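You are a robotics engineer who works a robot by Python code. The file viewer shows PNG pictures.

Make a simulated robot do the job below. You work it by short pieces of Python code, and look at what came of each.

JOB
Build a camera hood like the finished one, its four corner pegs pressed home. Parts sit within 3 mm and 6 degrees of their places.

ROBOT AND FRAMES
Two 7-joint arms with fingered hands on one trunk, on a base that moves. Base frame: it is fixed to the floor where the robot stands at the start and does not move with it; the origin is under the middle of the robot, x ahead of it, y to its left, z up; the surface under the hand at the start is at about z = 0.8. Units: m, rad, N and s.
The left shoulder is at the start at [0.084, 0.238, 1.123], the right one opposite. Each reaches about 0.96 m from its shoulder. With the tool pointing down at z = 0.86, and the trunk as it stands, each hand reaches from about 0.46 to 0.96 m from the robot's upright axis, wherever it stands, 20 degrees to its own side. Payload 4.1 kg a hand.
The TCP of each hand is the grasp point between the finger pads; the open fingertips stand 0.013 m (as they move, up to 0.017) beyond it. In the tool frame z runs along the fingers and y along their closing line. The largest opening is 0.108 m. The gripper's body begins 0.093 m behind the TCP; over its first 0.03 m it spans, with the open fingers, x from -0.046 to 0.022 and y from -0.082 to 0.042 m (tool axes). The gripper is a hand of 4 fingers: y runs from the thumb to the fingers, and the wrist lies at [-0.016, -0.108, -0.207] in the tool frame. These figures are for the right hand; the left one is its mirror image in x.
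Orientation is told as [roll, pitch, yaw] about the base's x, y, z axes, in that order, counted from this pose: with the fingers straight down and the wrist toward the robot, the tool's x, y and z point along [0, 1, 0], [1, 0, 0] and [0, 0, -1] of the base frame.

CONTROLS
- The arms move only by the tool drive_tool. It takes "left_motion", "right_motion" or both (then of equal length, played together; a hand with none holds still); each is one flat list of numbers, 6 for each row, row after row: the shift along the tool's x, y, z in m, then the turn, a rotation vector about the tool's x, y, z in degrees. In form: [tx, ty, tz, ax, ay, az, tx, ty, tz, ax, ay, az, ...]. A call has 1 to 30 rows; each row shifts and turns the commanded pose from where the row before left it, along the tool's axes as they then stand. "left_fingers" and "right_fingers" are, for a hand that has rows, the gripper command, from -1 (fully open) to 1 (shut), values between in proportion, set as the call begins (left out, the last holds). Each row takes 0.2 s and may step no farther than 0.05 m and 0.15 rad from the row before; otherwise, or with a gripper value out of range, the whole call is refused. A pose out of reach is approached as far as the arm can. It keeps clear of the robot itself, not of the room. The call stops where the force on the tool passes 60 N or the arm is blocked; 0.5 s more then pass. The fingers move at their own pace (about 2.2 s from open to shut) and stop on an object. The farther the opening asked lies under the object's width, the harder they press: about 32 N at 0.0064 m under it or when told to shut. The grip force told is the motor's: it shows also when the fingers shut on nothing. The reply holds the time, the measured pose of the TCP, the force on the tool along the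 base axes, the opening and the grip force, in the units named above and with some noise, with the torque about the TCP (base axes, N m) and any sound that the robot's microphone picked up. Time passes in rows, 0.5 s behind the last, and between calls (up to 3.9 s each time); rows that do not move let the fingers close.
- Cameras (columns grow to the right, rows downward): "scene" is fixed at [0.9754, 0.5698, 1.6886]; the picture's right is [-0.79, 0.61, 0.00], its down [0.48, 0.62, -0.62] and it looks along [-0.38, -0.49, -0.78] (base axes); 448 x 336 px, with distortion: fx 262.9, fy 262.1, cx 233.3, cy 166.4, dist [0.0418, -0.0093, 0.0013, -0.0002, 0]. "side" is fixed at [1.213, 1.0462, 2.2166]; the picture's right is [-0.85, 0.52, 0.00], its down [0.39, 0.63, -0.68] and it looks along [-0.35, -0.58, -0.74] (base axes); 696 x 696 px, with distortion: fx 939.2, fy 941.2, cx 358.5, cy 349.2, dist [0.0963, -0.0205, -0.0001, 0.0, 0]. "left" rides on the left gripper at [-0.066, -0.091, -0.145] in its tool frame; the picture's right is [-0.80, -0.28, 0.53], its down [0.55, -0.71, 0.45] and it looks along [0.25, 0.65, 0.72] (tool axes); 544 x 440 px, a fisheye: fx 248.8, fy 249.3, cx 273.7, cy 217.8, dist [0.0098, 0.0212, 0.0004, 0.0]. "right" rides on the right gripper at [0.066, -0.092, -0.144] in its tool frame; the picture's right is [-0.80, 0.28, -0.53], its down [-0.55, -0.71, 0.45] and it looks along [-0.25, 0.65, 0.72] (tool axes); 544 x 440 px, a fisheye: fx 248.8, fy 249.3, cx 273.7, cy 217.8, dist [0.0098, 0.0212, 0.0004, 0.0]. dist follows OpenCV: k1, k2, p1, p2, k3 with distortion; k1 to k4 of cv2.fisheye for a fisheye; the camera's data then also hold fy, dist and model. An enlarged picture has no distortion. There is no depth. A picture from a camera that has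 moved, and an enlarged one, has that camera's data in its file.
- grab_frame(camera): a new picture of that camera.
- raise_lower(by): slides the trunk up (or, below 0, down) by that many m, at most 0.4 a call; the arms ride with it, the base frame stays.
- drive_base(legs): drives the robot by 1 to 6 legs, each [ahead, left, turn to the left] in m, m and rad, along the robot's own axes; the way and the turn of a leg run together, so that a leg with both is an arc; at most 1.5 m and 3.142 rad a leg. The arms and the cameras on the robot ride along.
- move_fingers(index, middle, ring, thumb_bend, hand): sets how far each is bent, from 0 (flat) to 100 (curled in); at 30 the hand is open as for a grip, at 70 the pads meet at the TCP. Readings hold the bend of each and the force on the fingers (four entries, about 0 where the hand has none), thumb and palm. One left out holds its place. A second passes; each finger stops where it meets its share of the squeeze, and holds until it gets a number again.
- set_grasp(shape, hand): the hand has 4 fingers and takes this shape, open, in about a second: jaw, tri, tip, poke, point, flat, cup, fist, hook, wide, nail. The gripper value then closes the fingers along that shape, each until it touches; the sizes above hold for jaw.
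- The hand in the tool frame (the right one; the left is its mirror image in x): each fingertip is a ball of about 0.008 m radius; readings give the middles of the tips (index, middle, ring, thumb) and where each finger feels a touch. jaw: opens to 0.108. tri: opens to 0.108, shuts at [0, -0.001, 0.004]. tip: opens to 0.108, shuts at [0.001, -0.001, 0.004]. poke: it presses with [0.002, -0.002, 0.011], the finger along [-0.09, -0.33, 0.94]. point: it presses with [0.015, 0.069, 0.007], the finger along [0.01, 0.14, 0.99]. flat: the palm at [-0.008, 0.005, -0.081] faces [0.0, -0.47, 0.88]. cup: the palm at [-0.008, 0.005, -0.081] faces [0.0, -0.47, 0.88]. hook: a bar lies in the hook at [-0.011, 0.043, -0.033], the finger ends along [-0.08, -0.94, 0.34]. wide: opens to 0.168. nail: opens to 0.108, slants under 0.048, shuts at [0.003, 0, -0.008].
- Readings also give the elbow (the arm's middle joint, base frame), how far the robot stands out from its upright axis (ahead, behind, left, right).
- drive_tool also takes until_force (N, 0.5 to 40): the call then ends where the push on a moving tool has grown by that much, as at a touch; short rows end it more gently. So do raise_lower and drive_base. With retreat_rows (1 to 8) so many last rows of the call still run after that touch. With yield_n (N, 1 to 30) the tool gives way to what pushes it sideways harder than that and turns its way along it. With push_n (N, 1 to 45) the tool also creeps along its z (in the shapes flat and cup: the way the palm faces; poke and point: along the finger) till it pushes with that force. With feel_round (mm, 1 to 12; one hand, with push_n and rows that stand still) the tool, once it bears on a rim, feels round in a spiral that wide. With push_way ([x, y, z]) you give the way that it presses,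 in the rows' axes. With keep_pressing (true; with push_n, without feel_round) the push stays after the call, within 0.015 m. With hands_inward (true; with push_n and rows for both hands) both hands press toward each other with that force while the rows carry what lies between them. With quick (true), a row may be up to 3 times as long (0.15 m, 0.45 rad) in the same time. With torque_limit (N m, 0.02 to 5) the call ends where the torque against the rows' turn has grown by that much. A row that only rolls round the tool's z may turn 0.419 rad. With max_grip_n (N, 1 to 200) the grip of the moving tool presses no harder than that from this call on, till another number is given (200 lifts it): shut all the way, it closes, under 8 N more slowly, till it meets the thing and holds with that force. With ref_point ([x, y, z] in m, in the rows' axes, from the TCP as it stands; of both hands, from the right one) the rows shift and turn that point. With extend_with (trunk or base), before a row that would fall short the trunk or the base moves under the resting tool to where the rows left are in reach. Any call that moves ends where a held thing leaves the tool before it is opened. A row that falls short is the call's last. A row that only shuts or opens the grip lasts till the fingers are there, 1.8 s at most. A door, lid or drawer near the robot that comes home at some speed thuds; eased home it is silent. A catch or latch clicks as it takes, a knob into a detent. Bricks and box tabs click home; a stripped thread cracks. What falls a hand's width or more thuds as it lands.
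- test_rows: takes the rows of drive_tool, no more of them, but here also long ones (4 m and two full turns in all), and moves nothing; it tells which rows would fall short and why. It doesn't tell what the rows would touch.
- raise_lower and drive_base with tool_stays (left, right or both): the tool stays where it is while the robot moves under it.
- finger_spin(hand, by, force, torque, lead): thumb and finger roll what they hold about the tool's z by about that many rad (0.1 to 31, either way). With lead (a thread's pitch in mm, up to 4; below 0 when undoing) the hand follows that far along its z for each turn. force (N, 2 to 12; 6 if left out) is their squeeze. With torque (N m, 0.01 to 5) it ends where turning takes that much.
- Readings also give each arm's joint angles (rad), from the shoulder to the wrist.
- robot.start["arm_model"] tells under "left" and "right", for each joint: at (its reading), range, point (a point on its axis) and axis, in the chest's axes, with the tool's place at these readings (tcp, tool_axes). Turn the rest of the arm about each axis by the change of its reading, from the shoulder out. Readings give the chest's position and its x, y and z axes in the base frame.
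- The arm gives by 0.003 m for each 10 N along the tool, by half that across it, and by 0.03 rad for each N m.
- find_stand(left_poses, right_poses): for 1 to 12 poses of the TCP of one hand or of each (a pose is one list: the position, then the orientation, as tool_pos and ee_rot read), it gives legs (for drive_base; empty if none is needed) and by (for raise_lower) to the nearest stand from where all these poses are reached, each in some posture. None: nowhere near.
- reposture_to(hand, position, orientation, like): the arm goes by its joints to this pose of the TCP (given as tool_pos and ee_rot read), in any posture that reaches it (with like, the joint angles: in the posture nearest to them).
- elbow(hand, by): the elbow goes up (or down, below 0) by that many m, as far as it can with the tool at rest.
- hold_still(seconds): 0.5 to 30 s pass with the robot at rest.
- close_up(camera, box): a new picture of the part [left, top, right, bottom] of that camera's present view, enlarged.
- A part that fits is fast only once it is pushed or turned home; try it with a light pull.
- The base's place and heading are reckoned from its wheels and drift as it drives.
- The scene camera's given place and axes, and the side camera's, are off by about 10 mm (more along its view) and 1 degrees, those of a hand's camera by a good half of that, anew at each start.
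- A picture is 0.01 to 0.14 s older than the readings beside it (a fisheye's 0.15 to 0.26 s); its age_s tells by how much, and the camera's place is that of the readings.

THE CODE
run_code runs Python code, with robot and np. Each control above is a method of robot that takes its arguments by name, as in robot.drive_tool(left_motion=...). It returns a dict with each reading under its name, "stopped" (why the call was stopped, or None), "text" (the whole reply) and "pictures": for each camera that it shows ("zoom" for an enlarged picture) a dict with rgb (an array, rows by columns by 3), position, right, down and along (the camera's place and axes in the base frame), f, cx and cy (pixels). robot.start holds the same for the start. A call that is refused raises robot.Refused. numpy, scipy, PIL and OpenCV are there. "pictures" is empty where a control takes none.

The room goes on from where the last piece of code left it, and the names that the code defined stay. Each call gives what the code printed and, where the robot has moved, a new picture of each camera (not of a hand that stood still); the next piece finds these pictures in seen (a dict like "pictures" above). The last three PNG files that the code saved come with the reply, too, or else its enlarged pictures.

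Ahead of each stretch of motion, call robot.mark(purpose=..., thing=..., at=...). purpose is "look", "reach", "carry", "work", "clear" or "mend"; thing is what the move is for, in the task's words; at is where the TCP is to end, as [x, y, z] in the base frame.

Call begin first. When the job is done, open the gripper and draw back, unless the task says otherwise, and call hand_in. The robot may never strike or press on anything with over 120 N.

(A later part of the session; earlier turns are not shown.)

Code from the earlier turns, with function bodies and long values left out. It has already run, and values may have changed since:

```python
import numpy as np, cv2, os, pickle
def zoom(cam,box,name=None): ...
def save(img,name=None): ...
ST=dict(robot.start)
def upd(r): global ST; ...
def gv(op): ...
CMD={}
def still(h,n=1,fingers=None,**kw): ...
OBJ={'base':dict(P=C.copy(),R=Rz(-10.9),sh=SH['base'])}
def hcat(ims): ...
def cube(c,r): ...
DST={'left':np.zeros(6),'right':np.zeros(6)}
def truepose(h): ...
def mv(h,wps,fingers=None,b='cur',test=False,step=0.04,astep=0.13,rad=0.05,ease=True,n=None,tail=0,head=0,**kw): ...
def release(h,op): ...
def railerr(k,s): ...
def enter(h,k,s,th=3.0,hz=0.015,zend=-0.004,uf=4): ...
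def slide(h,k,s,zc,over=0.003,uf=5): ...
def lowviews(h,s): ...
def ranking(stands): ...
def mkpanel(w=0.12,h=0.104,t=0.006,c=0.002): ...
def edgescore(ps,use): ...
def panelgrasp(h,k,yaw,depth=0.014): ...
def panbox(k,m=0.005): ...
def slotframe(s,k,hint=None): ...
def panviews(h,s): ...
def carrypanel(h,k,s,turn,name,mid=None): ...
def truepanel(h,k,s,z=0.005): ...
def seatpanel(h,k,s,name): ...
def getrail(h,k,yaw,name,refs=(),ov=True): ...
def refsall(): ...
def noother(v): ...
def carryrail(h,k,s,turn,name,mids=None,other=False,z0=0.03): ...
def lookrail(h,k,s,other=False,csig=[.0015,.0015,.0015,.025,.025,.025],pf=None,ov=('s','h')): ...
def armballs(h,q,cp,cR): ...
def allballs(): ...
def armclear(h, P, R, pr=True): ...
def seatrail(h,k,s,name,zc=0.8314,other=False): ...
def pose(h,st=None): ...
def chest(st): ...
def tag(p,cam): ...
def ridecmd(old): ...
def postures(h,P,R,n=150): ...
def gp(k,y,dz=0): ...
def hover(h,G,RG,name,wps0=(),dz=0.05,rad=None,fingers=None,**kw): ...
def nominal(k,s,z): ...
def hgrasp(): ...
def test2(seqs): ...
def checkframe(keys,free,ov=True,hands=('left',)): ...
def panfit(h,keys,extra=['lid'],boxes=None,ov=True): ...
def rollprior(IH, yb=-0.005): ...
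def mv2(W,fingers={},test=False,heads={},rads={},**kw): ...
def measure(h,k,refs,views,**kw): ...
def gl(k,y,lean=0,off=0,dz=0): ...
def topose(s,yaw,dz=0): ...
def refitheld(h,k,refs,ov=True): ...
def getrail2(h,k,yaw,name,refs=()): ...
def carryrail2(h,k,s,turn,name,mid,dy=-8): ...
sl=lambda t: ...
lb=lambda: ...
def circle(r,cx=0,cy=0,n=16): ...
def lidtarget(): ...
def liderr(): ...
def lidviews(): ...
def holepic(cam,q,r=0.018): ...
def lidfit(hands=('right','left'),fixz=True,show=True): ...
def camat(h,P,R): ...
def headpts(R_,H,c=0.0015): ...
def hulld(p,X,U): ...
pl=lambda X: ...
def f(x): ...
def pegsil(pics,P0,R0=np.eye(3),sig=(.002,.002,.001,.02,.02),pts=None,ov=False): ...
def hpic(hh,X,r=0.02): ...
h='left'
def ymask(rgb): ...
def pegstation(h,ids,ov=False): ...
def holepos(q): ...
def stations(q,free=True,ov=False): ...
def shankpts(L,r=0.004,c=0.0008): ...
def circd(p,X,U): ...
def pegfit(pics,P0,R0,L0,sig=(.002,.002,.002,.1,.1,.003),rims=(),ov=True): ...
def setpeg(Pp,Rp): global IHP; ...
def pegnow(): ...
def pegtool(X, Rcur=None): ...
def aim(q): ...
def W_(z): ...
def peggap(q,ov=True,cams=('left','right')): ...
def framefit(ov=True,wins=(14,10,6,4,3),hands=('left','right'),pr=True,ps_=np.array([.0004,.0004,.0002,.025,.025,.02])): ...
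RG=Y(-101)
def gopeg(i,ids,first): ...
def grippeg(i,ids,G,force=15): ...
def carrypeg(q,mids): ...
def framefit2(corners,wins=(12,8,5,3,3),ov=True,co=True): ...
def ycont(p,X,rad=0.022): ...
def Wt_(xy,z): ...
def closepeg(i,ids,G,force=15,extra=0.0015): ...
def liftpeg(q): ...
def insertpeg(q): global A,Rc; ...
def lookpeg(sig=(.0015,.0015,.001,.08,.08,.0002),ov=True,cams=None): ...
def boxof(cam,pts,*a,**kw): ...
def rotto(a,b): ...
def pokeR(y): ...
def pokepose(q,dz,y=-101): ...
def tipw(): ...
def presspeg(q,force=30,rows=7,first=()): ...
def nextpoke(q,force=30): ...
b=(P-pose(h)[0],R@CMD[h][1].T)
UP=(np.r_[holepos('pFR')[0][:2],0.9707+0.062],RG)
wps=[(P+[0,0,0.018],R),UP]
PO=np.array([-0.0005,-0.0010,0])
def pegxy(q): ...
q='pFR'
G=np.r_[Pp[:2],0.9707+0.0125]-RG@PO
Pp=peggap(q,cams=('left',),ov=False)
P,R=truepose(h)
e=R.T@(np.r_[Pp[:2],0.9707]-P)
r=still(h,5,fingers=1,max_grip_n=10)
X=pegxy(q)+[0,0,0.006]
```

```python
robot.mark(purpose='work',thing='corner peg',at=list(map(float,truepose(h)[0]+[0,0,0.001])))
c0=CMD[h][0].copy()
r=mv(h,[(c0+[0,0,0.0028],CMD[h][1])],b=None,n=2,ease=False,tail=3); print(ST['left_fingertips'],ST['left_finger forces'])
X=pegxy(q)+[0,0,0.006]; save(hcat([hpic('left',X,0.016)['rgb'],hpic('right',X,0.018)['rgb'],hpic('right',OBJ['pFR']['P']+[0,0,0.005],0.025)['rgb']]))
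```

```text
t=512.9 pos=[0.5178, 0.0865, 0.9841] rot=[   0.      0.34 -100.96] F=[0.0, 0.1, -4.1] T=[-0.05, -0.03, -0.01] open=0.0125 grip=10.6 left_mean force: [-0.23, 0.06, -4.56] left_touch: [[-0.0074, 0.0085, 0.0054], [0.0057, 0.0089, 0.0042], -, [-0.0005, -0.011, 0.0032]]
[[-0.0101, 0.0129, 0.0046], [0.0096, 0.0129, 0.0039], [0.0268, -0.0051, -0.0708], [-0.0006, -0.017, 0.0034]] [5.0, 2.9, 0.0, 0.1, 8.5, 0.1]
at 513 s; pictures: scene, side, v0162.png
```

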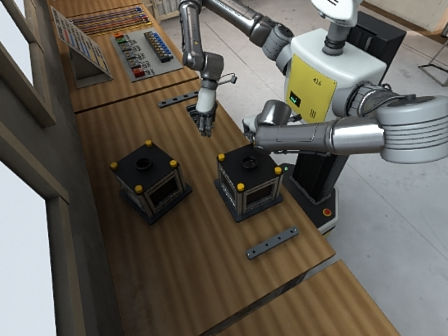

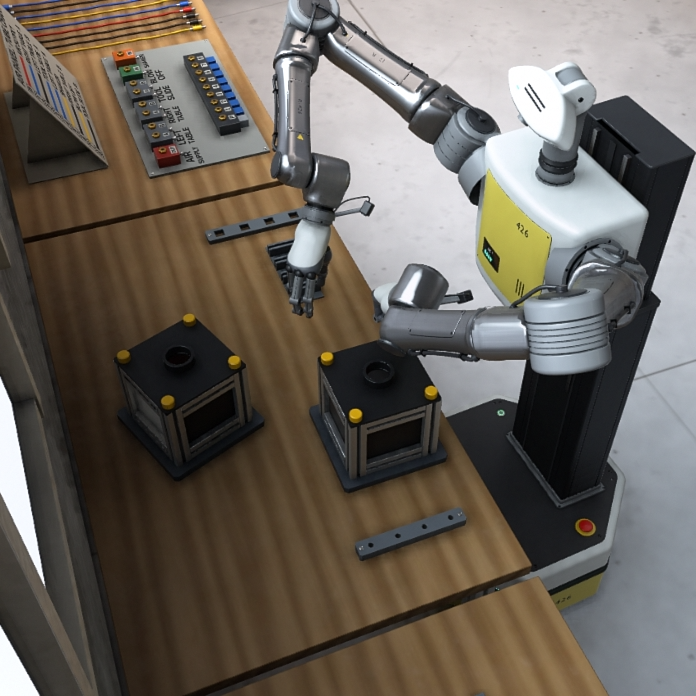

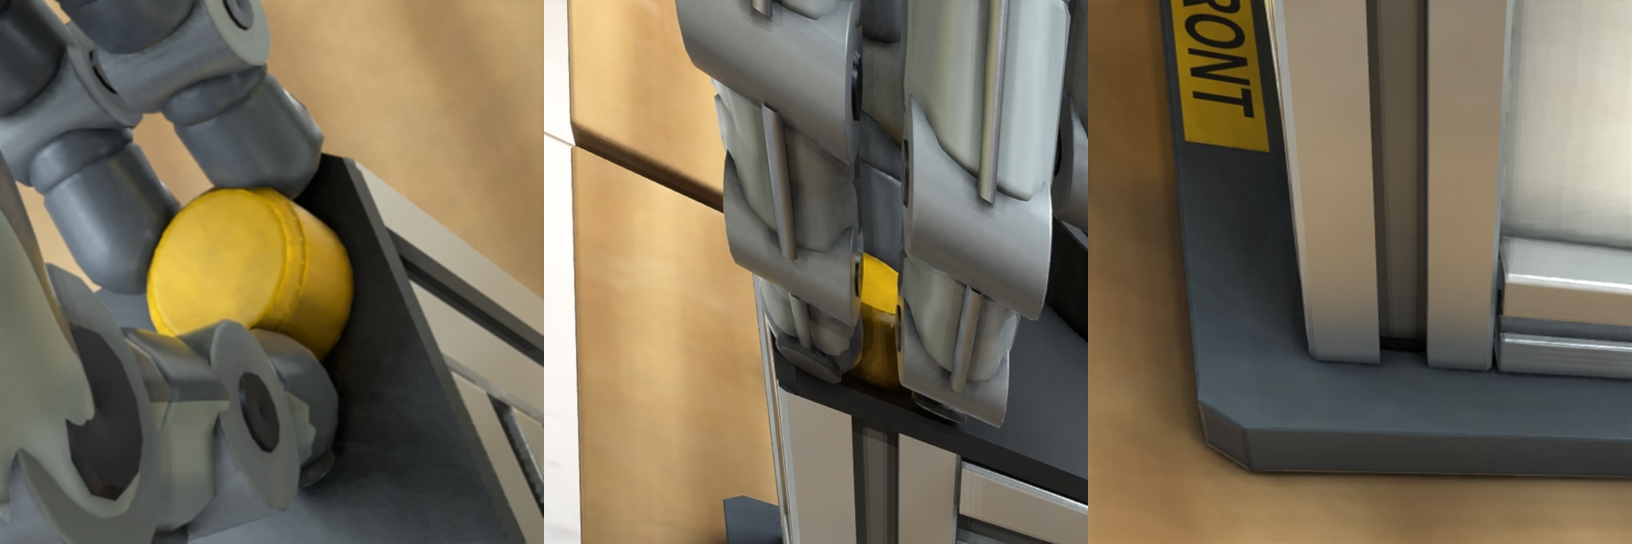

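```python
import inspect
X=pegxy('pFR')
pl=hpic('left',X+[0,0,0.006],0.022); pr_=hpic('right',X+[0,0,0.006],0.022)
ps_=zoom('side',boxof('side',cube(X+[0,0,-0.07],[0.05,0.05,0.1]),minw=116))
save(hcat([pl['rgb'],pr_['rgb'],ps_['rgb']]))
```

```text
at 513 s; pictures: v0163.png
```

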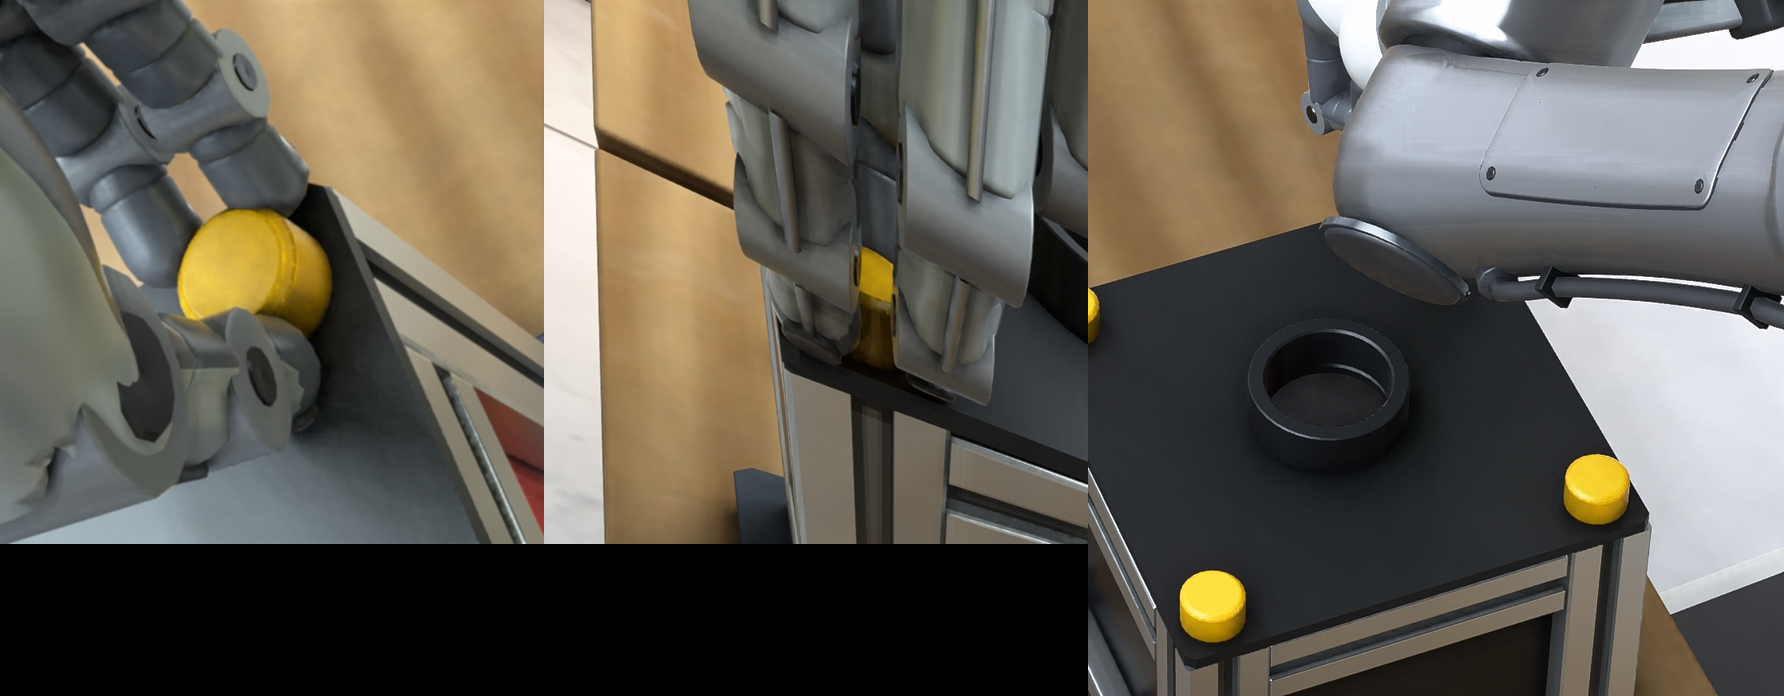

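```python
h='left'
robot.mark(purpose='clear',thing='corner peg',at=[0.5178,0.0865,1.006])
r=mv(h,[(c0+[0,0,0.0013],CMD[h][1])],b=None,ease=False,step=0.002)
ok=release(h,0.032)
print(r['left_wrist_force'])
W=(pegxy('pBR')+[0,0,0.0125+0.022]-RG@PO,RG)
Wup=(truepose(h)[0]+[0,0,0.030],RG)
print(W[0],Wup[0])
mv(h,[Wup,(W[0]+[0,0,0.012],RG),W],test=True,rad=0.015)
```

```text
t=513.6 pos=[0.5156, 0.0862, 0.9833] rot=[   0.      0.34 -100.96] F=[1.2, 0.5, -1.9] T=[-0.02, 0.05, 0.02] open=0.0125 grip=9.8 left_touch: [[-0.0069, 0.0091, 0.0049], [0.0069, 0.0082, 0.0046], -, [0.0005, -0.0117, 0.0029]]
t=515.3 pos=[0.5157, 0.0861, 0.9838] rot=[   0.      0.46 -100.96] F=[0.1, 0.0, 0.1] T=[-0.02, -0.01, 0.01] open=0.0319 grip=0.0 left_mean force: [0.44, 0.11, -0.1]
  released True [0.1, 0.0, 0.1, 0.0, 0.1, 0.0]
[1.2, 0.5, -1.9]
[0.6546 0.0614 1.0052] [0.5155 0.0859 1.0143]
6 rows: every row is in reach
at 515 s; pictures: scene, left, side
```

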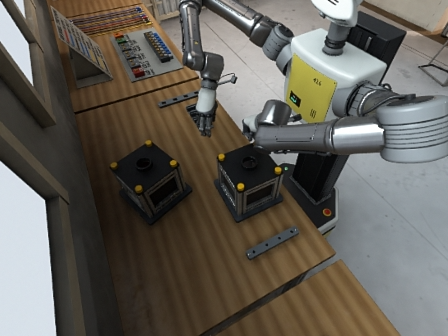

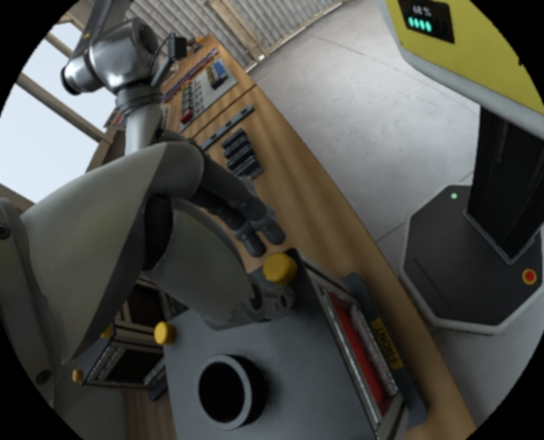

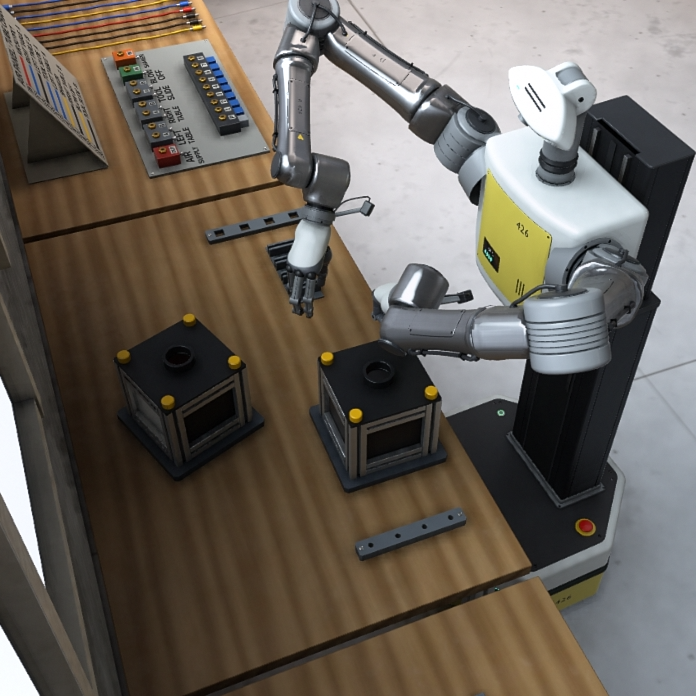

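```python
robot.mark(purpose='clear',thing='corner peg',at=list(map(float,Wup[0])))
r=mv(h,[Wup])
stations('pFR',free=False)
peggap('pFR')
```

```text
t=516.0 pos=[0.5142, 0.0873, 1.0144] rot=[   0.23   -0.29 -101.07] F=[-0.9, -0.3, 0.4] T=[0.03, 0.02, -0.02] open=0.0319 grip=0.1
   left [-0.1 -1.2 -2.9] [-0.02  0.03  0.03]   right [ 2.2 -1.1  0.3] [-0.04  0.02  0.28]  lid err [-0.21 -0.32  1.14] [-0.09 -0.17 -0.25]
   pFR head underside from lid top [-0.01 -0.09  0.15] [ 0.9 -0.2  0. ]
at 516 s; pictures: scene, left, side, v0164.png
```

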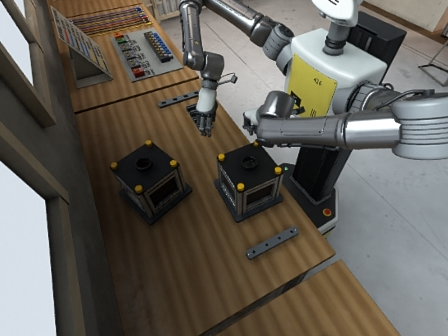

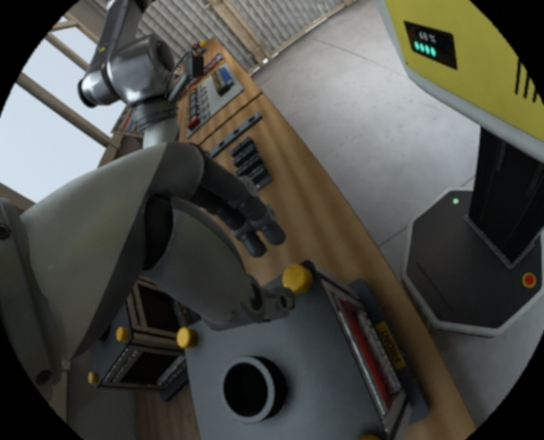

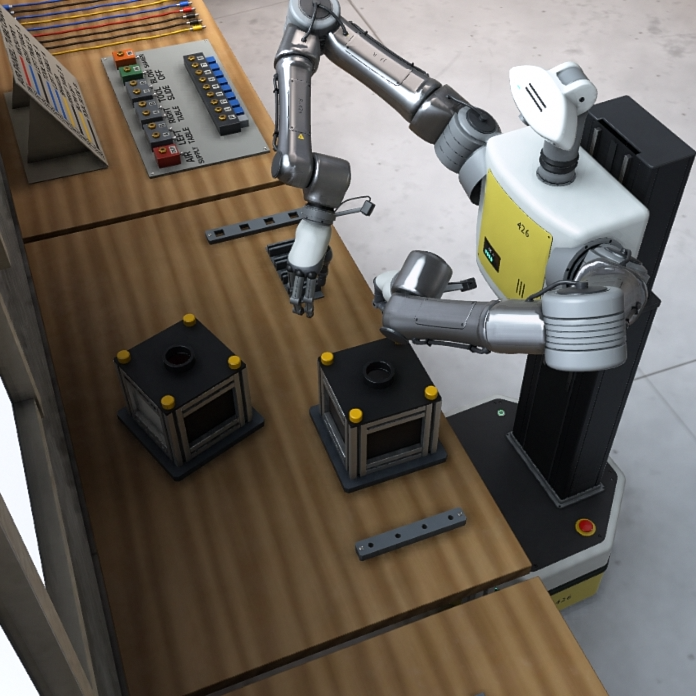

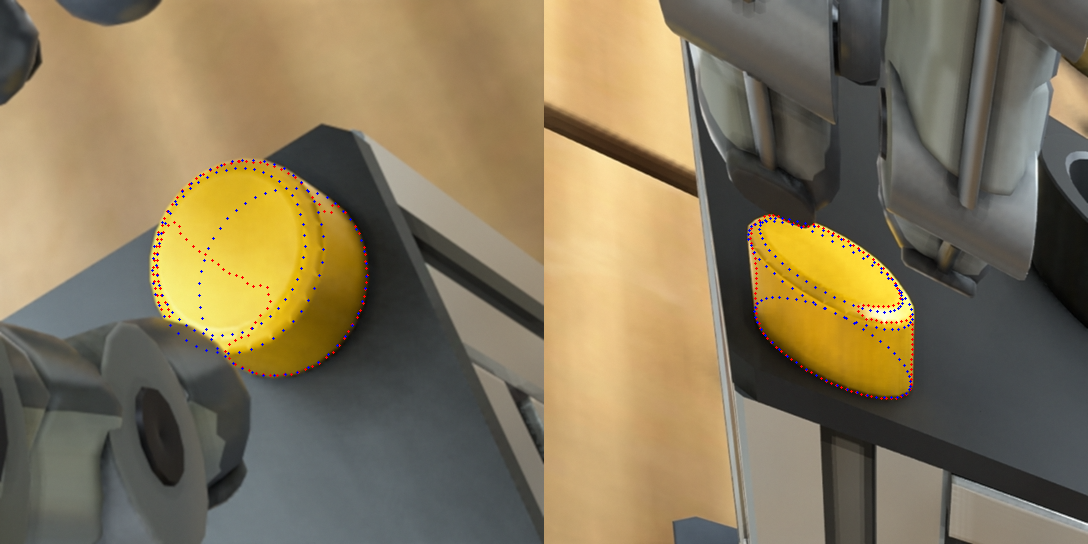

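```python
q='pBR'
W=(pegxy(q)+[0,0,0.0125+0.022]-RG@PO,RG)
robot.mark(purpose='reach',thing='corner peg',at=list(map(float,pegxy(q)+[0,0,0.012])))
r=mv(h,[(W[0]+[0,0,0.010],RG),W],rad=0.015)
stations(q,free=False)
Pp=peggap(q)
print(truepose(h)[0],W[0],r['left_fingertips'])
```

```text
t=518.0 pos=[0.6547, 0.0616, 1.0059] rot=[  -0.29    0.34 -101.07] F=[0.4, -0.1, -0.4] T=[-0.02, 0.0, 0.0] open=0.0319 grip=0.1
   left [-2.2 -1.5  0.7] [-0.03 -0.01 -0.07]   right [-0.7  0.7 -0.5] [-0.07 -0.12  0.02]  lid err [-0.21 -0.32  1.14] [-0.09 -0.17 -0.25]
   pBR head underside from lid top [ 0.06 -0.48  0.32] [ 0.1 -0.4  0. ]
[0.6543 0.0608 1.0066] [0.6546 0.0614 1.0052] [[-0.0091, 0.024, 0.0049], [0.0093, 0.0244, 0.004], [0.0272, -0.0069, -0.06], [0.0018, -0.0249, 0.0017]]
at 518 s; pictures: scene, left, side, v0165.png
```

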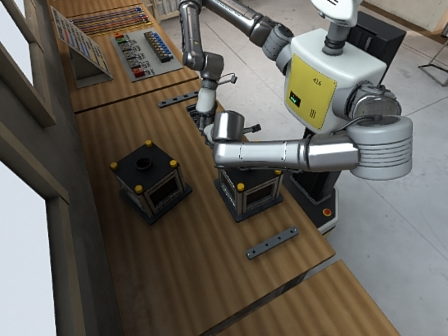

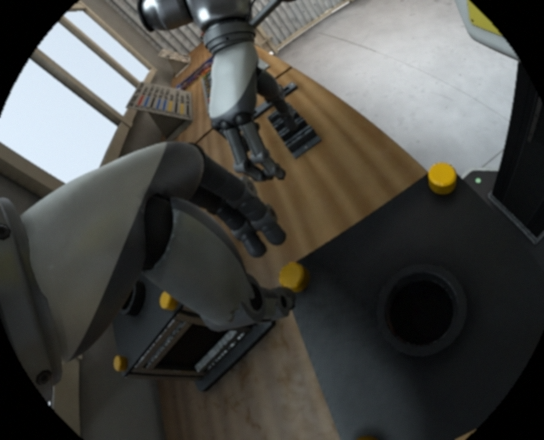

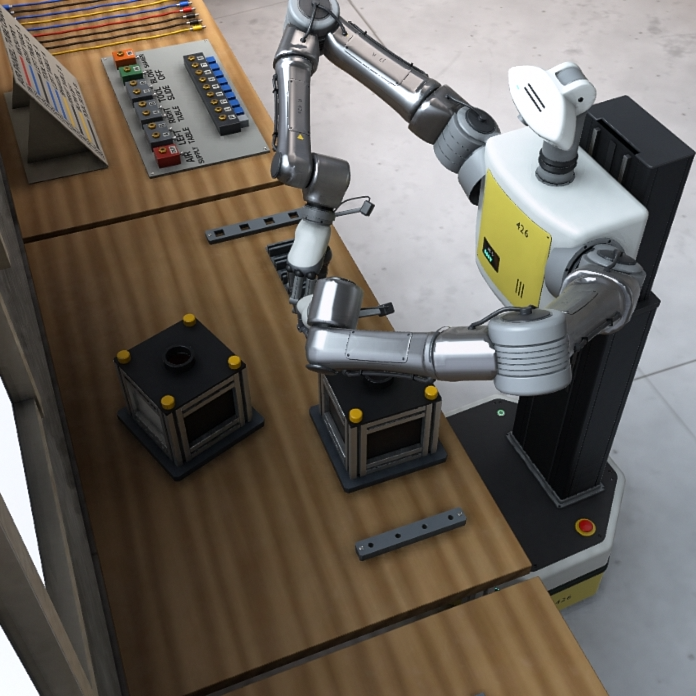

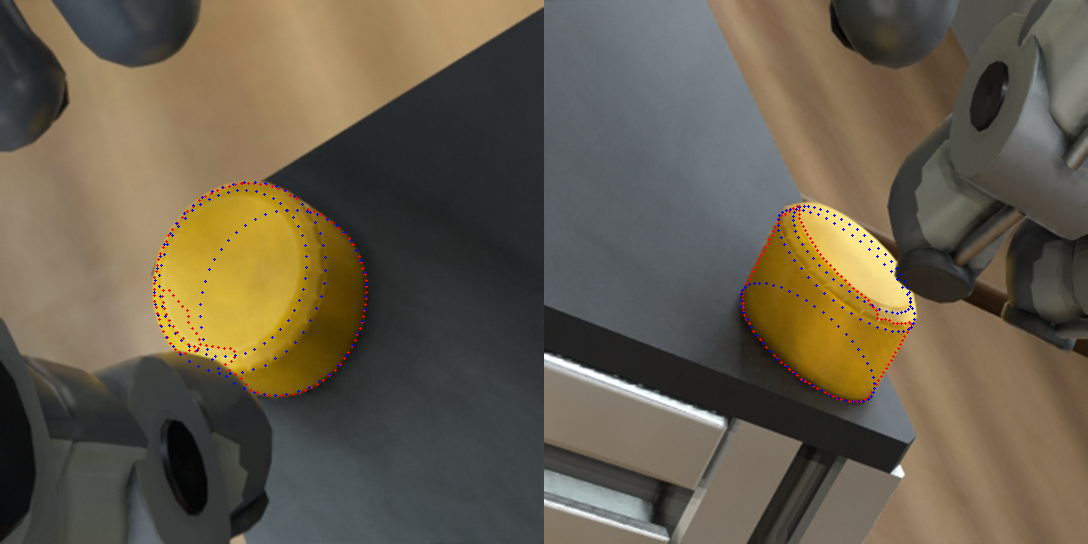

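```python
def downpeg(q,Pp=None):
    X=pegxy(q)
    if Pp is not None: X=np.r_[Pp[:2],X[2]]
    G=X+[0,0,0.0125]-RG@PO
    r=mv('left',[(G+[0,0,0.008],RG),(G,RG)],step=0.006,rad=0.002,until_force=2)
    Pt,Rt=truepose('left'); print('  peg in tool',np.round(Rt.T@(X-Pt)*1000,1),'stopped',r['stopped'],r['left_finger forces'])
    return r
r=downpeg(q,Pp)
stations(q,free=False); Pt,Rt=truepose('left'); print(np.round(Rt.T@(np.r_[Pp[:2],0.9707]-Pt)*1000,1))
```

```text
t=519.6 pos=[0.6568, 0.0619, 0.9818] rot=[   0.17    0.11 -100.61] F=[0.5, -0.3, 1.7] T=[-0.02, 0.01, -0.01] open=0.032 grip=0.1 left_touch: [-, -, -, [-0.0017, -0.0276, 0.014]]
  peg in tool [-2.2 -0.4 11.8] stopped None [0.0, 0.0, 0.1, 0.0, 0.8, 0.0]
   left [-2.8 -1.2  0.5] [-0.01 -0.07 -0.01]   right [-0.4  0.6 -0.9] [-0.03 -0.07  0.01]  lid err [-0.21 -0.32  1.14] [-0.09 -0.17 -0.25]
[-1.5 -0.3 11.6]
at 520 s; pictures: scene, left, side, 3705_zoom.png, 3708_zoom.png, 3710_zoom.png
```

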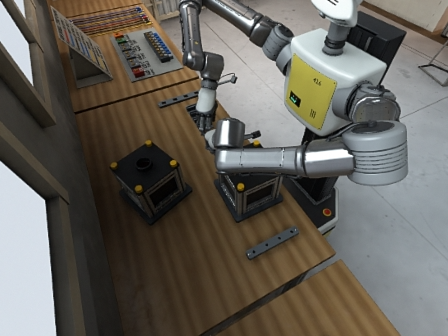

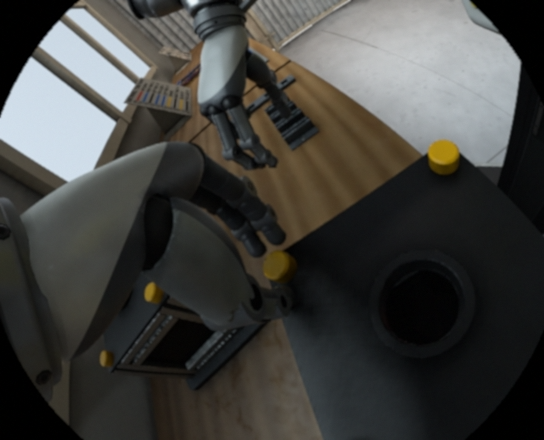

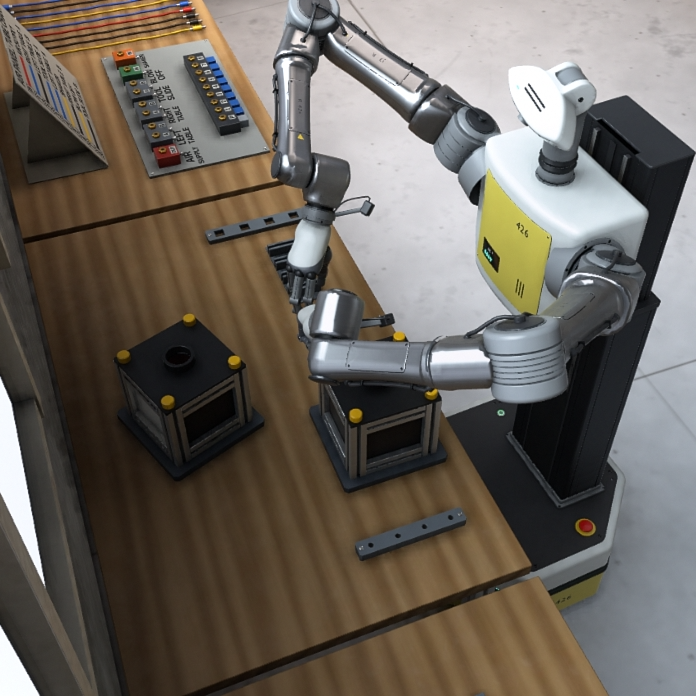

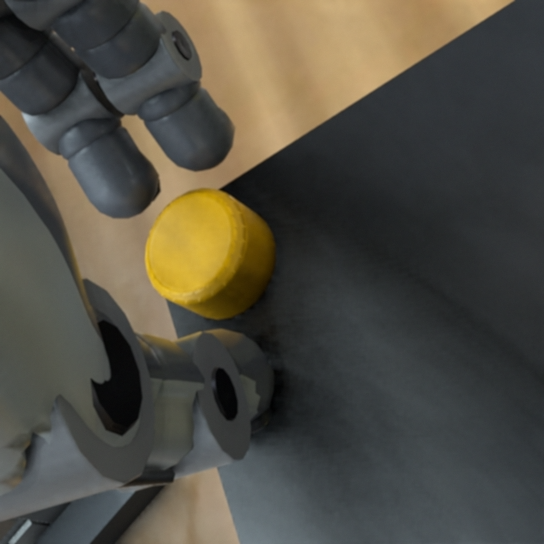

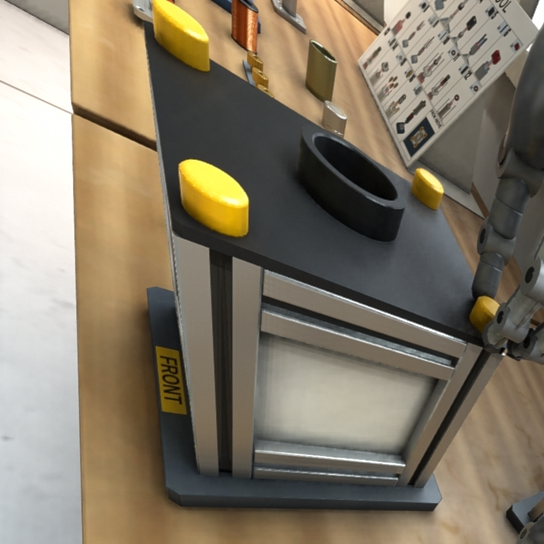

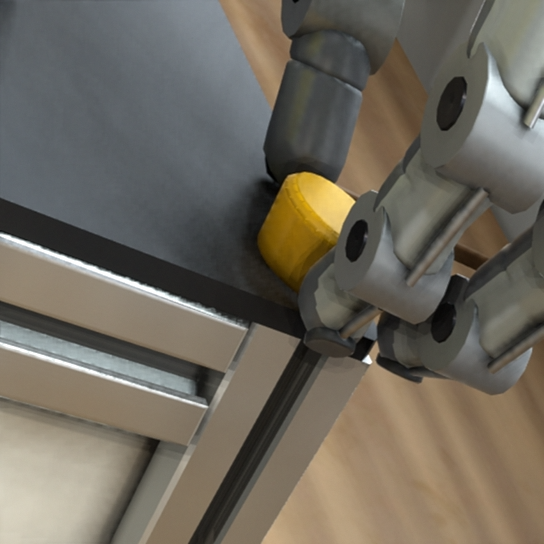

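```python
robot.mark(purpose='work',thing='corner peg',at=list(map(float,pegxy(q)+[0,0,0.014])))
d=RG@np.array([-0.0012,0.0005,-0.0009])
r=mv(h,[(CMD[h][0]+d,CMD[h][1])],b=None,ease=False,step=0.003,tail=4,fingers=1,max_grip_n=10)
print(r['left_finger forces'],r['left_fingertips'])
```

```text
t=521.1 pos=[0.6558, 0.0619, 0.9824] rot=[   0.06    0.11 -100.61] F=[-0.9, -0.8, 1.3] T=[-0.06, 0.03, -0.02] open=0.0118 grip=9.9 left_mean force: [0.08, -0.91, 1.12] left_touch: [[-0.0082, 0.011, 0.0082], [0.0058, 0.007, 0.004], -, [-0.0018, -0.0108, 0.0033]]
[8.2, 4.0, 0.0, 0.0, 9.0, 0.0] [[-0.0098, 0.0121, 0.0053], [0.0093, 0.0124, 0.0043], [0.0268, -0.0075, -0.0628], [0.0004, -0.0167, 0.0024]]
at 521 s; pictures: scene, left, side
```

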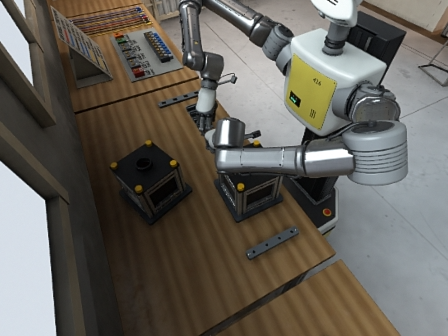

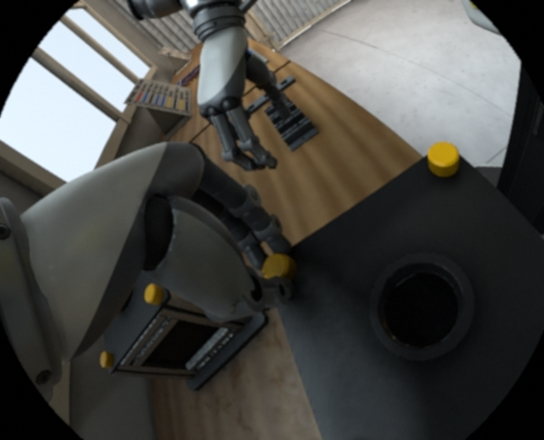

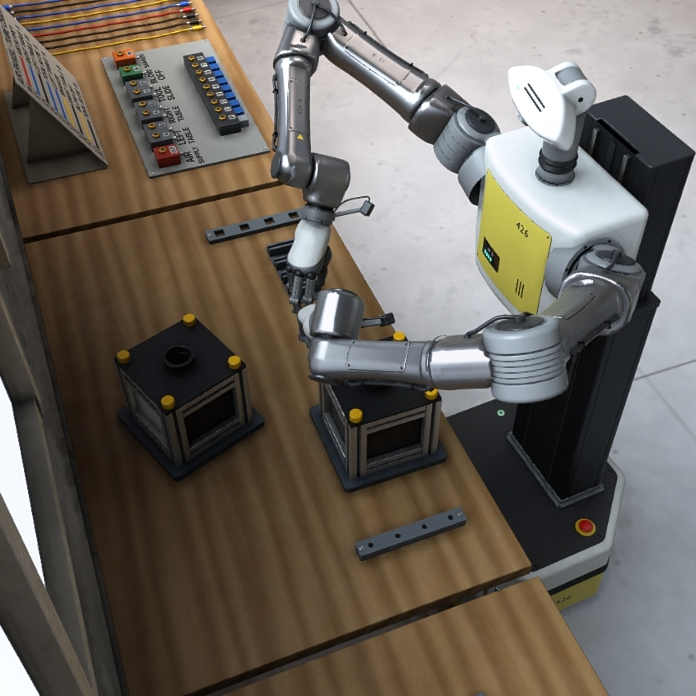

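```python
c0=CMD[h][0].copy(); z0=r['left_tool_pos'][2]
r=mv(h,[(c0+[0,0,0.0026],CMD[h][1])],b=None,ease=False,step=0.0015,tail=3)
print('rose',(r['left_tool_pos'][2]-z0)*1000,r['left_finger forces'])
X=pegxy(q); save(hcat([hpic('left',X+[0,0,0.006],0.022)['rgb'],hpic('right',X+[0,0,0.006],0.022)['rgb']]))
```

```text
t=522.6 pos=[0.6546, 0.0628, 0.9845] rot=[   0.11    0.06 -100.73] F=[0.1, -0.4, -4.4] T=[-0.04, 0.02, 0.01] open=0.0118 grip=10.1 left_mean force: [0.94, -0.85, -3.77] left_touch: [[-0.0069, 0.0092, 0.006], [0.0061, 0.0066, 0.0039], -, [-0.0012, -0.0111, 0.0025]]
rose 2.0999999999999908 [6.6, 4.6, 0.0, 0.1, 9.1, 0.1]
at 523 s; pictures: scene, side, v0166.png
```

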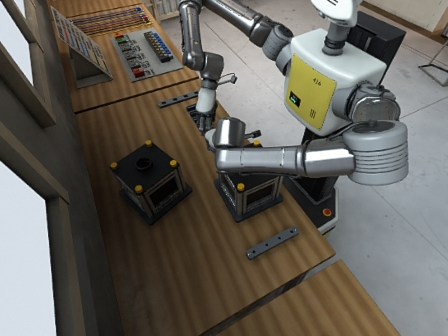

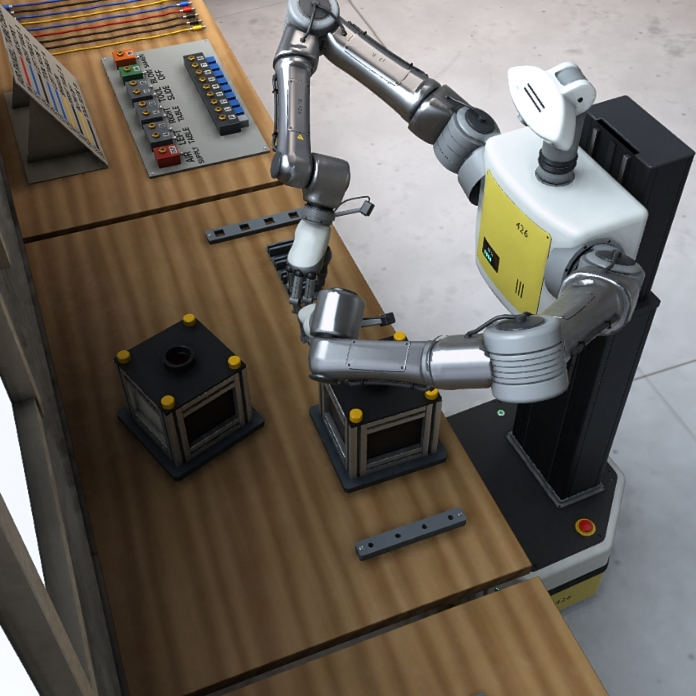

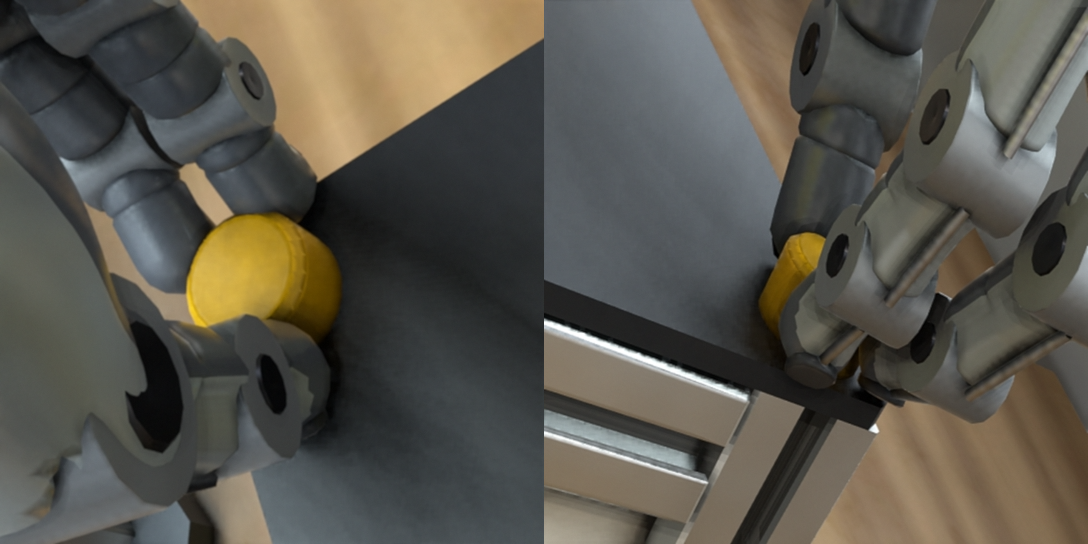

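```python
robot.mark(purpose='clear',thing='corner peg',at=list(map(float,pegxy(q)+[0,0,0.045])))
r=mv(h,[(c0+[0,0,0.0012],CMD[h][1])],b=None,ease=False,step=0.002)
ok=release(h,0.032)
assert ok
Wup=(truepose(h)[0]+[0,0,0.034],RG)
q='pBL'
W=(pegxy(q)+[0,0,0.0125+0.022]-RG@PO,RG)
path=[Wup,(W[0]+[0,0,0.012],RG),W]
assert mv(h,path,test=True,rad=0.012)
robot.mark(purpose='reach',thing='corner peg',at=list(map(float,pegxy(q)+[0,0,0.013])))
r=mv(h,path,rad=0.012,step=0.025)
stations(q,free=False)
Pp=peggap(q)
print(truepose(h)[0],W[0],r['left_fingertips'])
```

```text
t=523.3 pos=[0.6548, 0.0621, 0.9838] rot=[   0.11    0.06 -100.73] F=[-0.4, -1.0, -3.1] T=[-0.03, 0.02, -0.01] open=0.0112 grip=9.9 left_touch: [[-0.0077, 0.0093, 0.0068], [0.0067, 0.0072, 0.0041], -, [-0.0016, -0.0109, 0.003]]
t=525.6 pos=[0.6535, 0.0618, 0.9854] rot=[   0.11    0.06 -100.61] F=[0.4, 0.5, -0.5] T=[0.04, -0.03, 0.02] open=0.0325 grip=0.0 left_mean force: [0.03, -0.28, -0.5]
  released True [0.0, 0.0, 0.0, 0.0, 0.1, 0.0]
7 rows: every row is in reach
t=527.9 pos=[0.6831, 0.1986, 1.0026] rot=[  -0.23    0.11 -101.07] F=[-0.1, 0.5, 0.6] T=[-0.01, 0.01, -0.01] open=0.0325 grip=0.1
   left [-1.4  0.2 -0.5] [-0.13  0.13 -0.24]   right [-0.5  0.3 -0.1] [-0.1  -0.05 -0.13]  lid err [-0.21 -0.32  1.14] [-0.09 -0.17 -0.25]
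   pBL head underside from lid top [0.17 0.27 0.27] [-0.1 -0.2  0. ]
[0.6835 0.1995 1.0021] [0.6806 0.1986 1.0052] [[-0.0103, 0.0227, 0.0038], [0.0101, 0.0235, 0.0036], [0.0267, -0.0077, -0.0605], [0.002, -0.0247, 0.0029]]
at 528 s; pictures: scene, left, side, v0167.png
```

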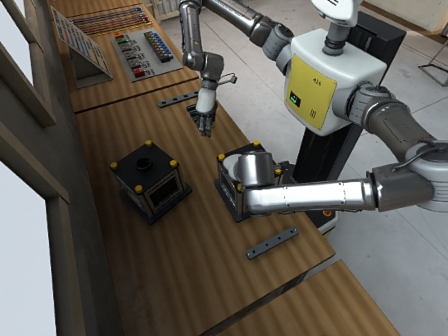

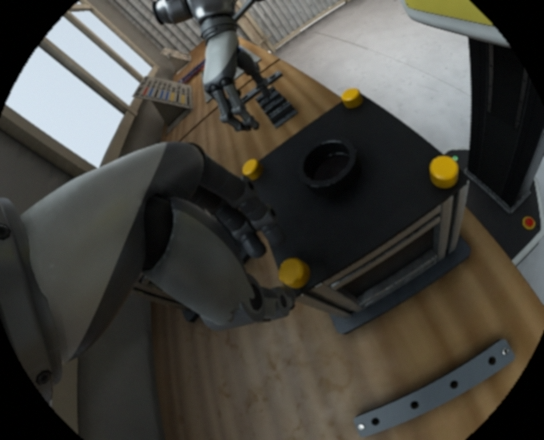

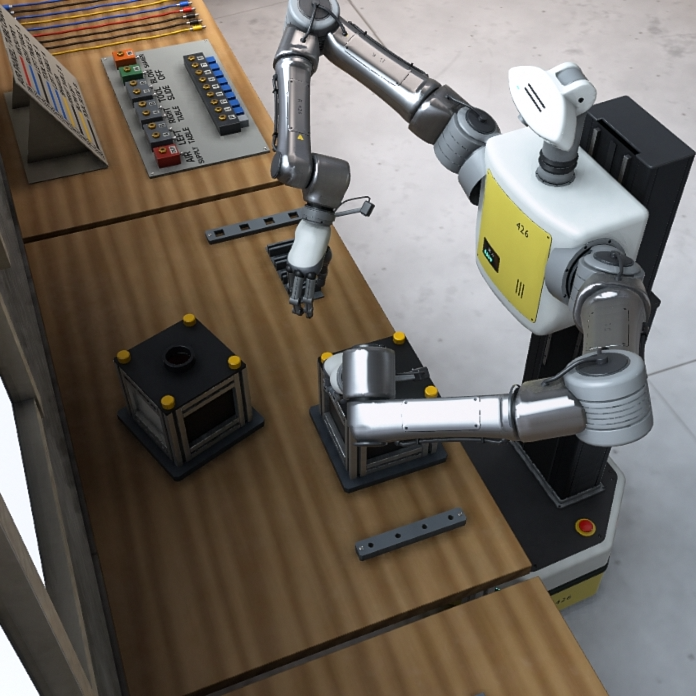

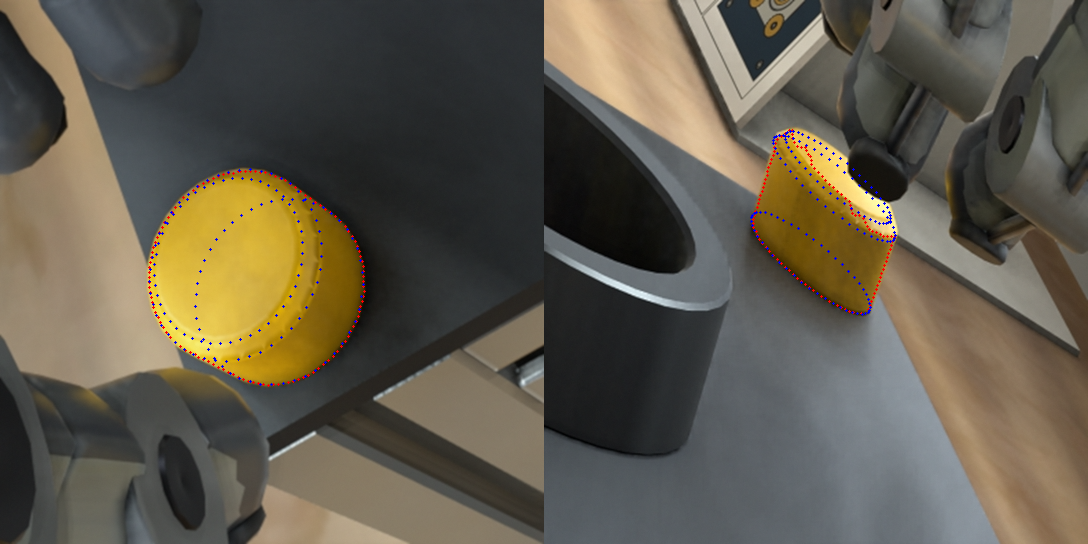

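```python
def downpeg(q,Pp,dz=0.013):
    X=np.r_[Pp[:2],0.9707]
    G=X+[0,0,dz]-RG@PO
    r=mv('left',[(G+[0,0,0.008],RG),(G,RG)],step=0.006,rad=0.002,until_force=2)
    print('  stopped',r['stopped'],r['left_finger forces'])
    stations(q,free=False); Pt,Rt=truepose('left'); e=Rt.T@(X-Pt); print('  peg in tool',np.round(e*1000,1))
    return r,e
r,e=downpeg(q,Pp)
X=pegxy(q); save(hcat([hpic('left',X+[0,0,0.006],0.025)['rgb'],hpic('right',X+[0,0,0.006],0.025)['rgb']]))
```

```text
t=529.2 pos=[0.6792, 0.1994, 0.9829] rot=[   0.06   -0.06 -100.61] F=[0.7, 1.1, -0.6] T=[-0.02, -0.01, 0.0] open=0.0325 grip=0.0
  stopped None [0.0, 0.0, 0.0, 0.0, 0.0, 0.0]
   left [-0.9 -2.1  2.3] [-0.18  0.06 -0.26]   right [-0.5  0.3 -0. ] [-0.1  -0.05 -0.12]  lid err [-0.21 -0.32  1.14] [-0.09 -0.17 -0.25]
  peg in tool [ 0.1 -2.1 14.5]
at 529 s; pictures: scene, left, side, v0168.png
```

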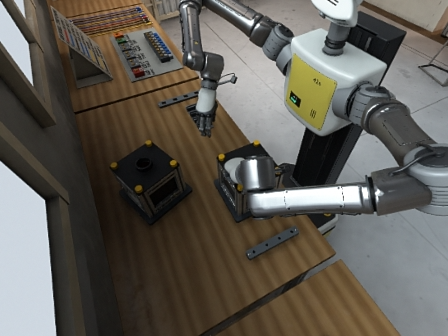

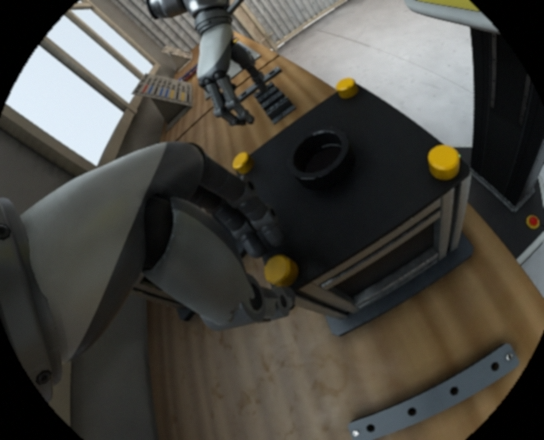

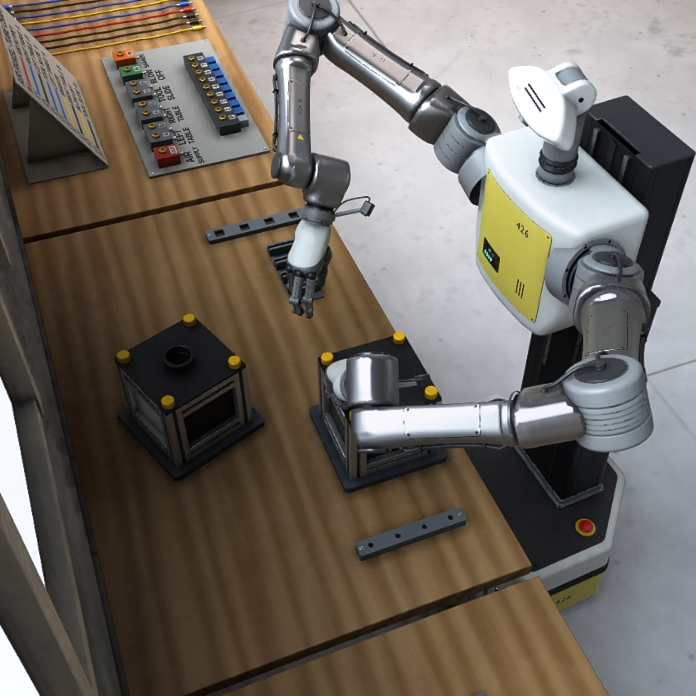

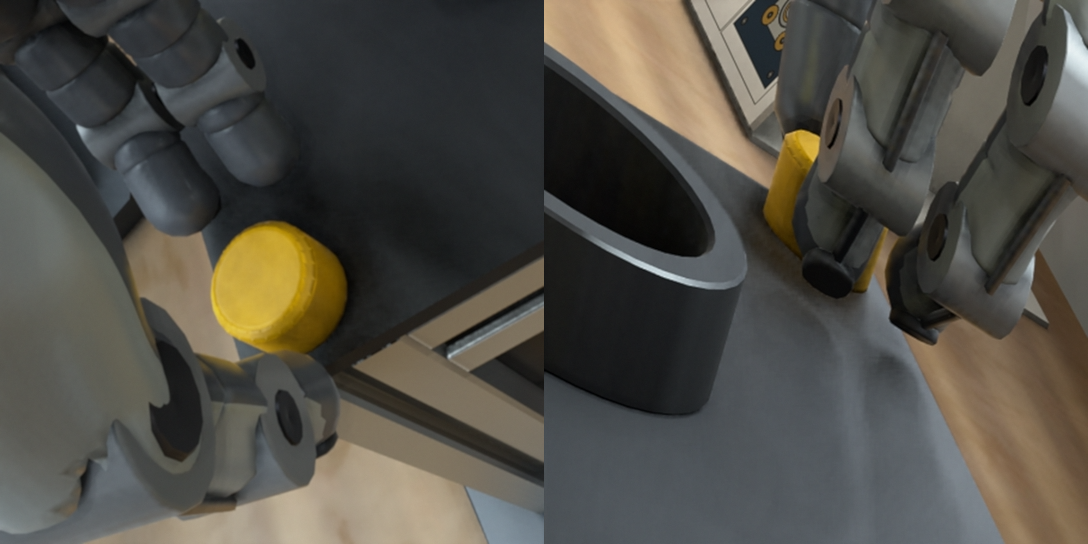

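```python
def pinch(q,e,dz=0.0128):
    h='left'
    robot.mark(purpose='work',thing='corner peg',at=list(map(float,pegxy(q)+[0,0,0.014])))
    d=RG@(e-np.r_[PO[:2],dz])
    r=mv(h,[(CMD[h][0]+d,CMD[h][1])],b=None,ease=False,step=0.004,tail=4,fingers=1,max_grip_n=10)
    print(r['left_finger forces'],r['left_fingertips']); return r
r=pinch(q,e)
```

```text
t=530.7 pos=[0.6794, 0.2002, 0.9835] rot=[   0.06   -0.06 -100.61] F=[0.3, 0.2, 0.6] T=[0.01, -0.01, -0.06] open=0.0153 grip=6.7 left_mean force: [-0.06, -0.61, 0.27] left_touch: [[-0.0071, 0.0085, 0.0044], [0.0061, 0.0069, 0.004], -, [-0.0012, -0.0109, 0.0026]]
[3.4, 1.5, 0.1, 0.0, 4.7, 0.0] [[-0.0104, 0.0146, 0.0051], [0.0097, 0.0133, 0.004], [0.0264, -0.0083, -0.0612], [-0.0004, -0.0178, 0.0028]]
at 531 s; pictures: scene, left, side
```

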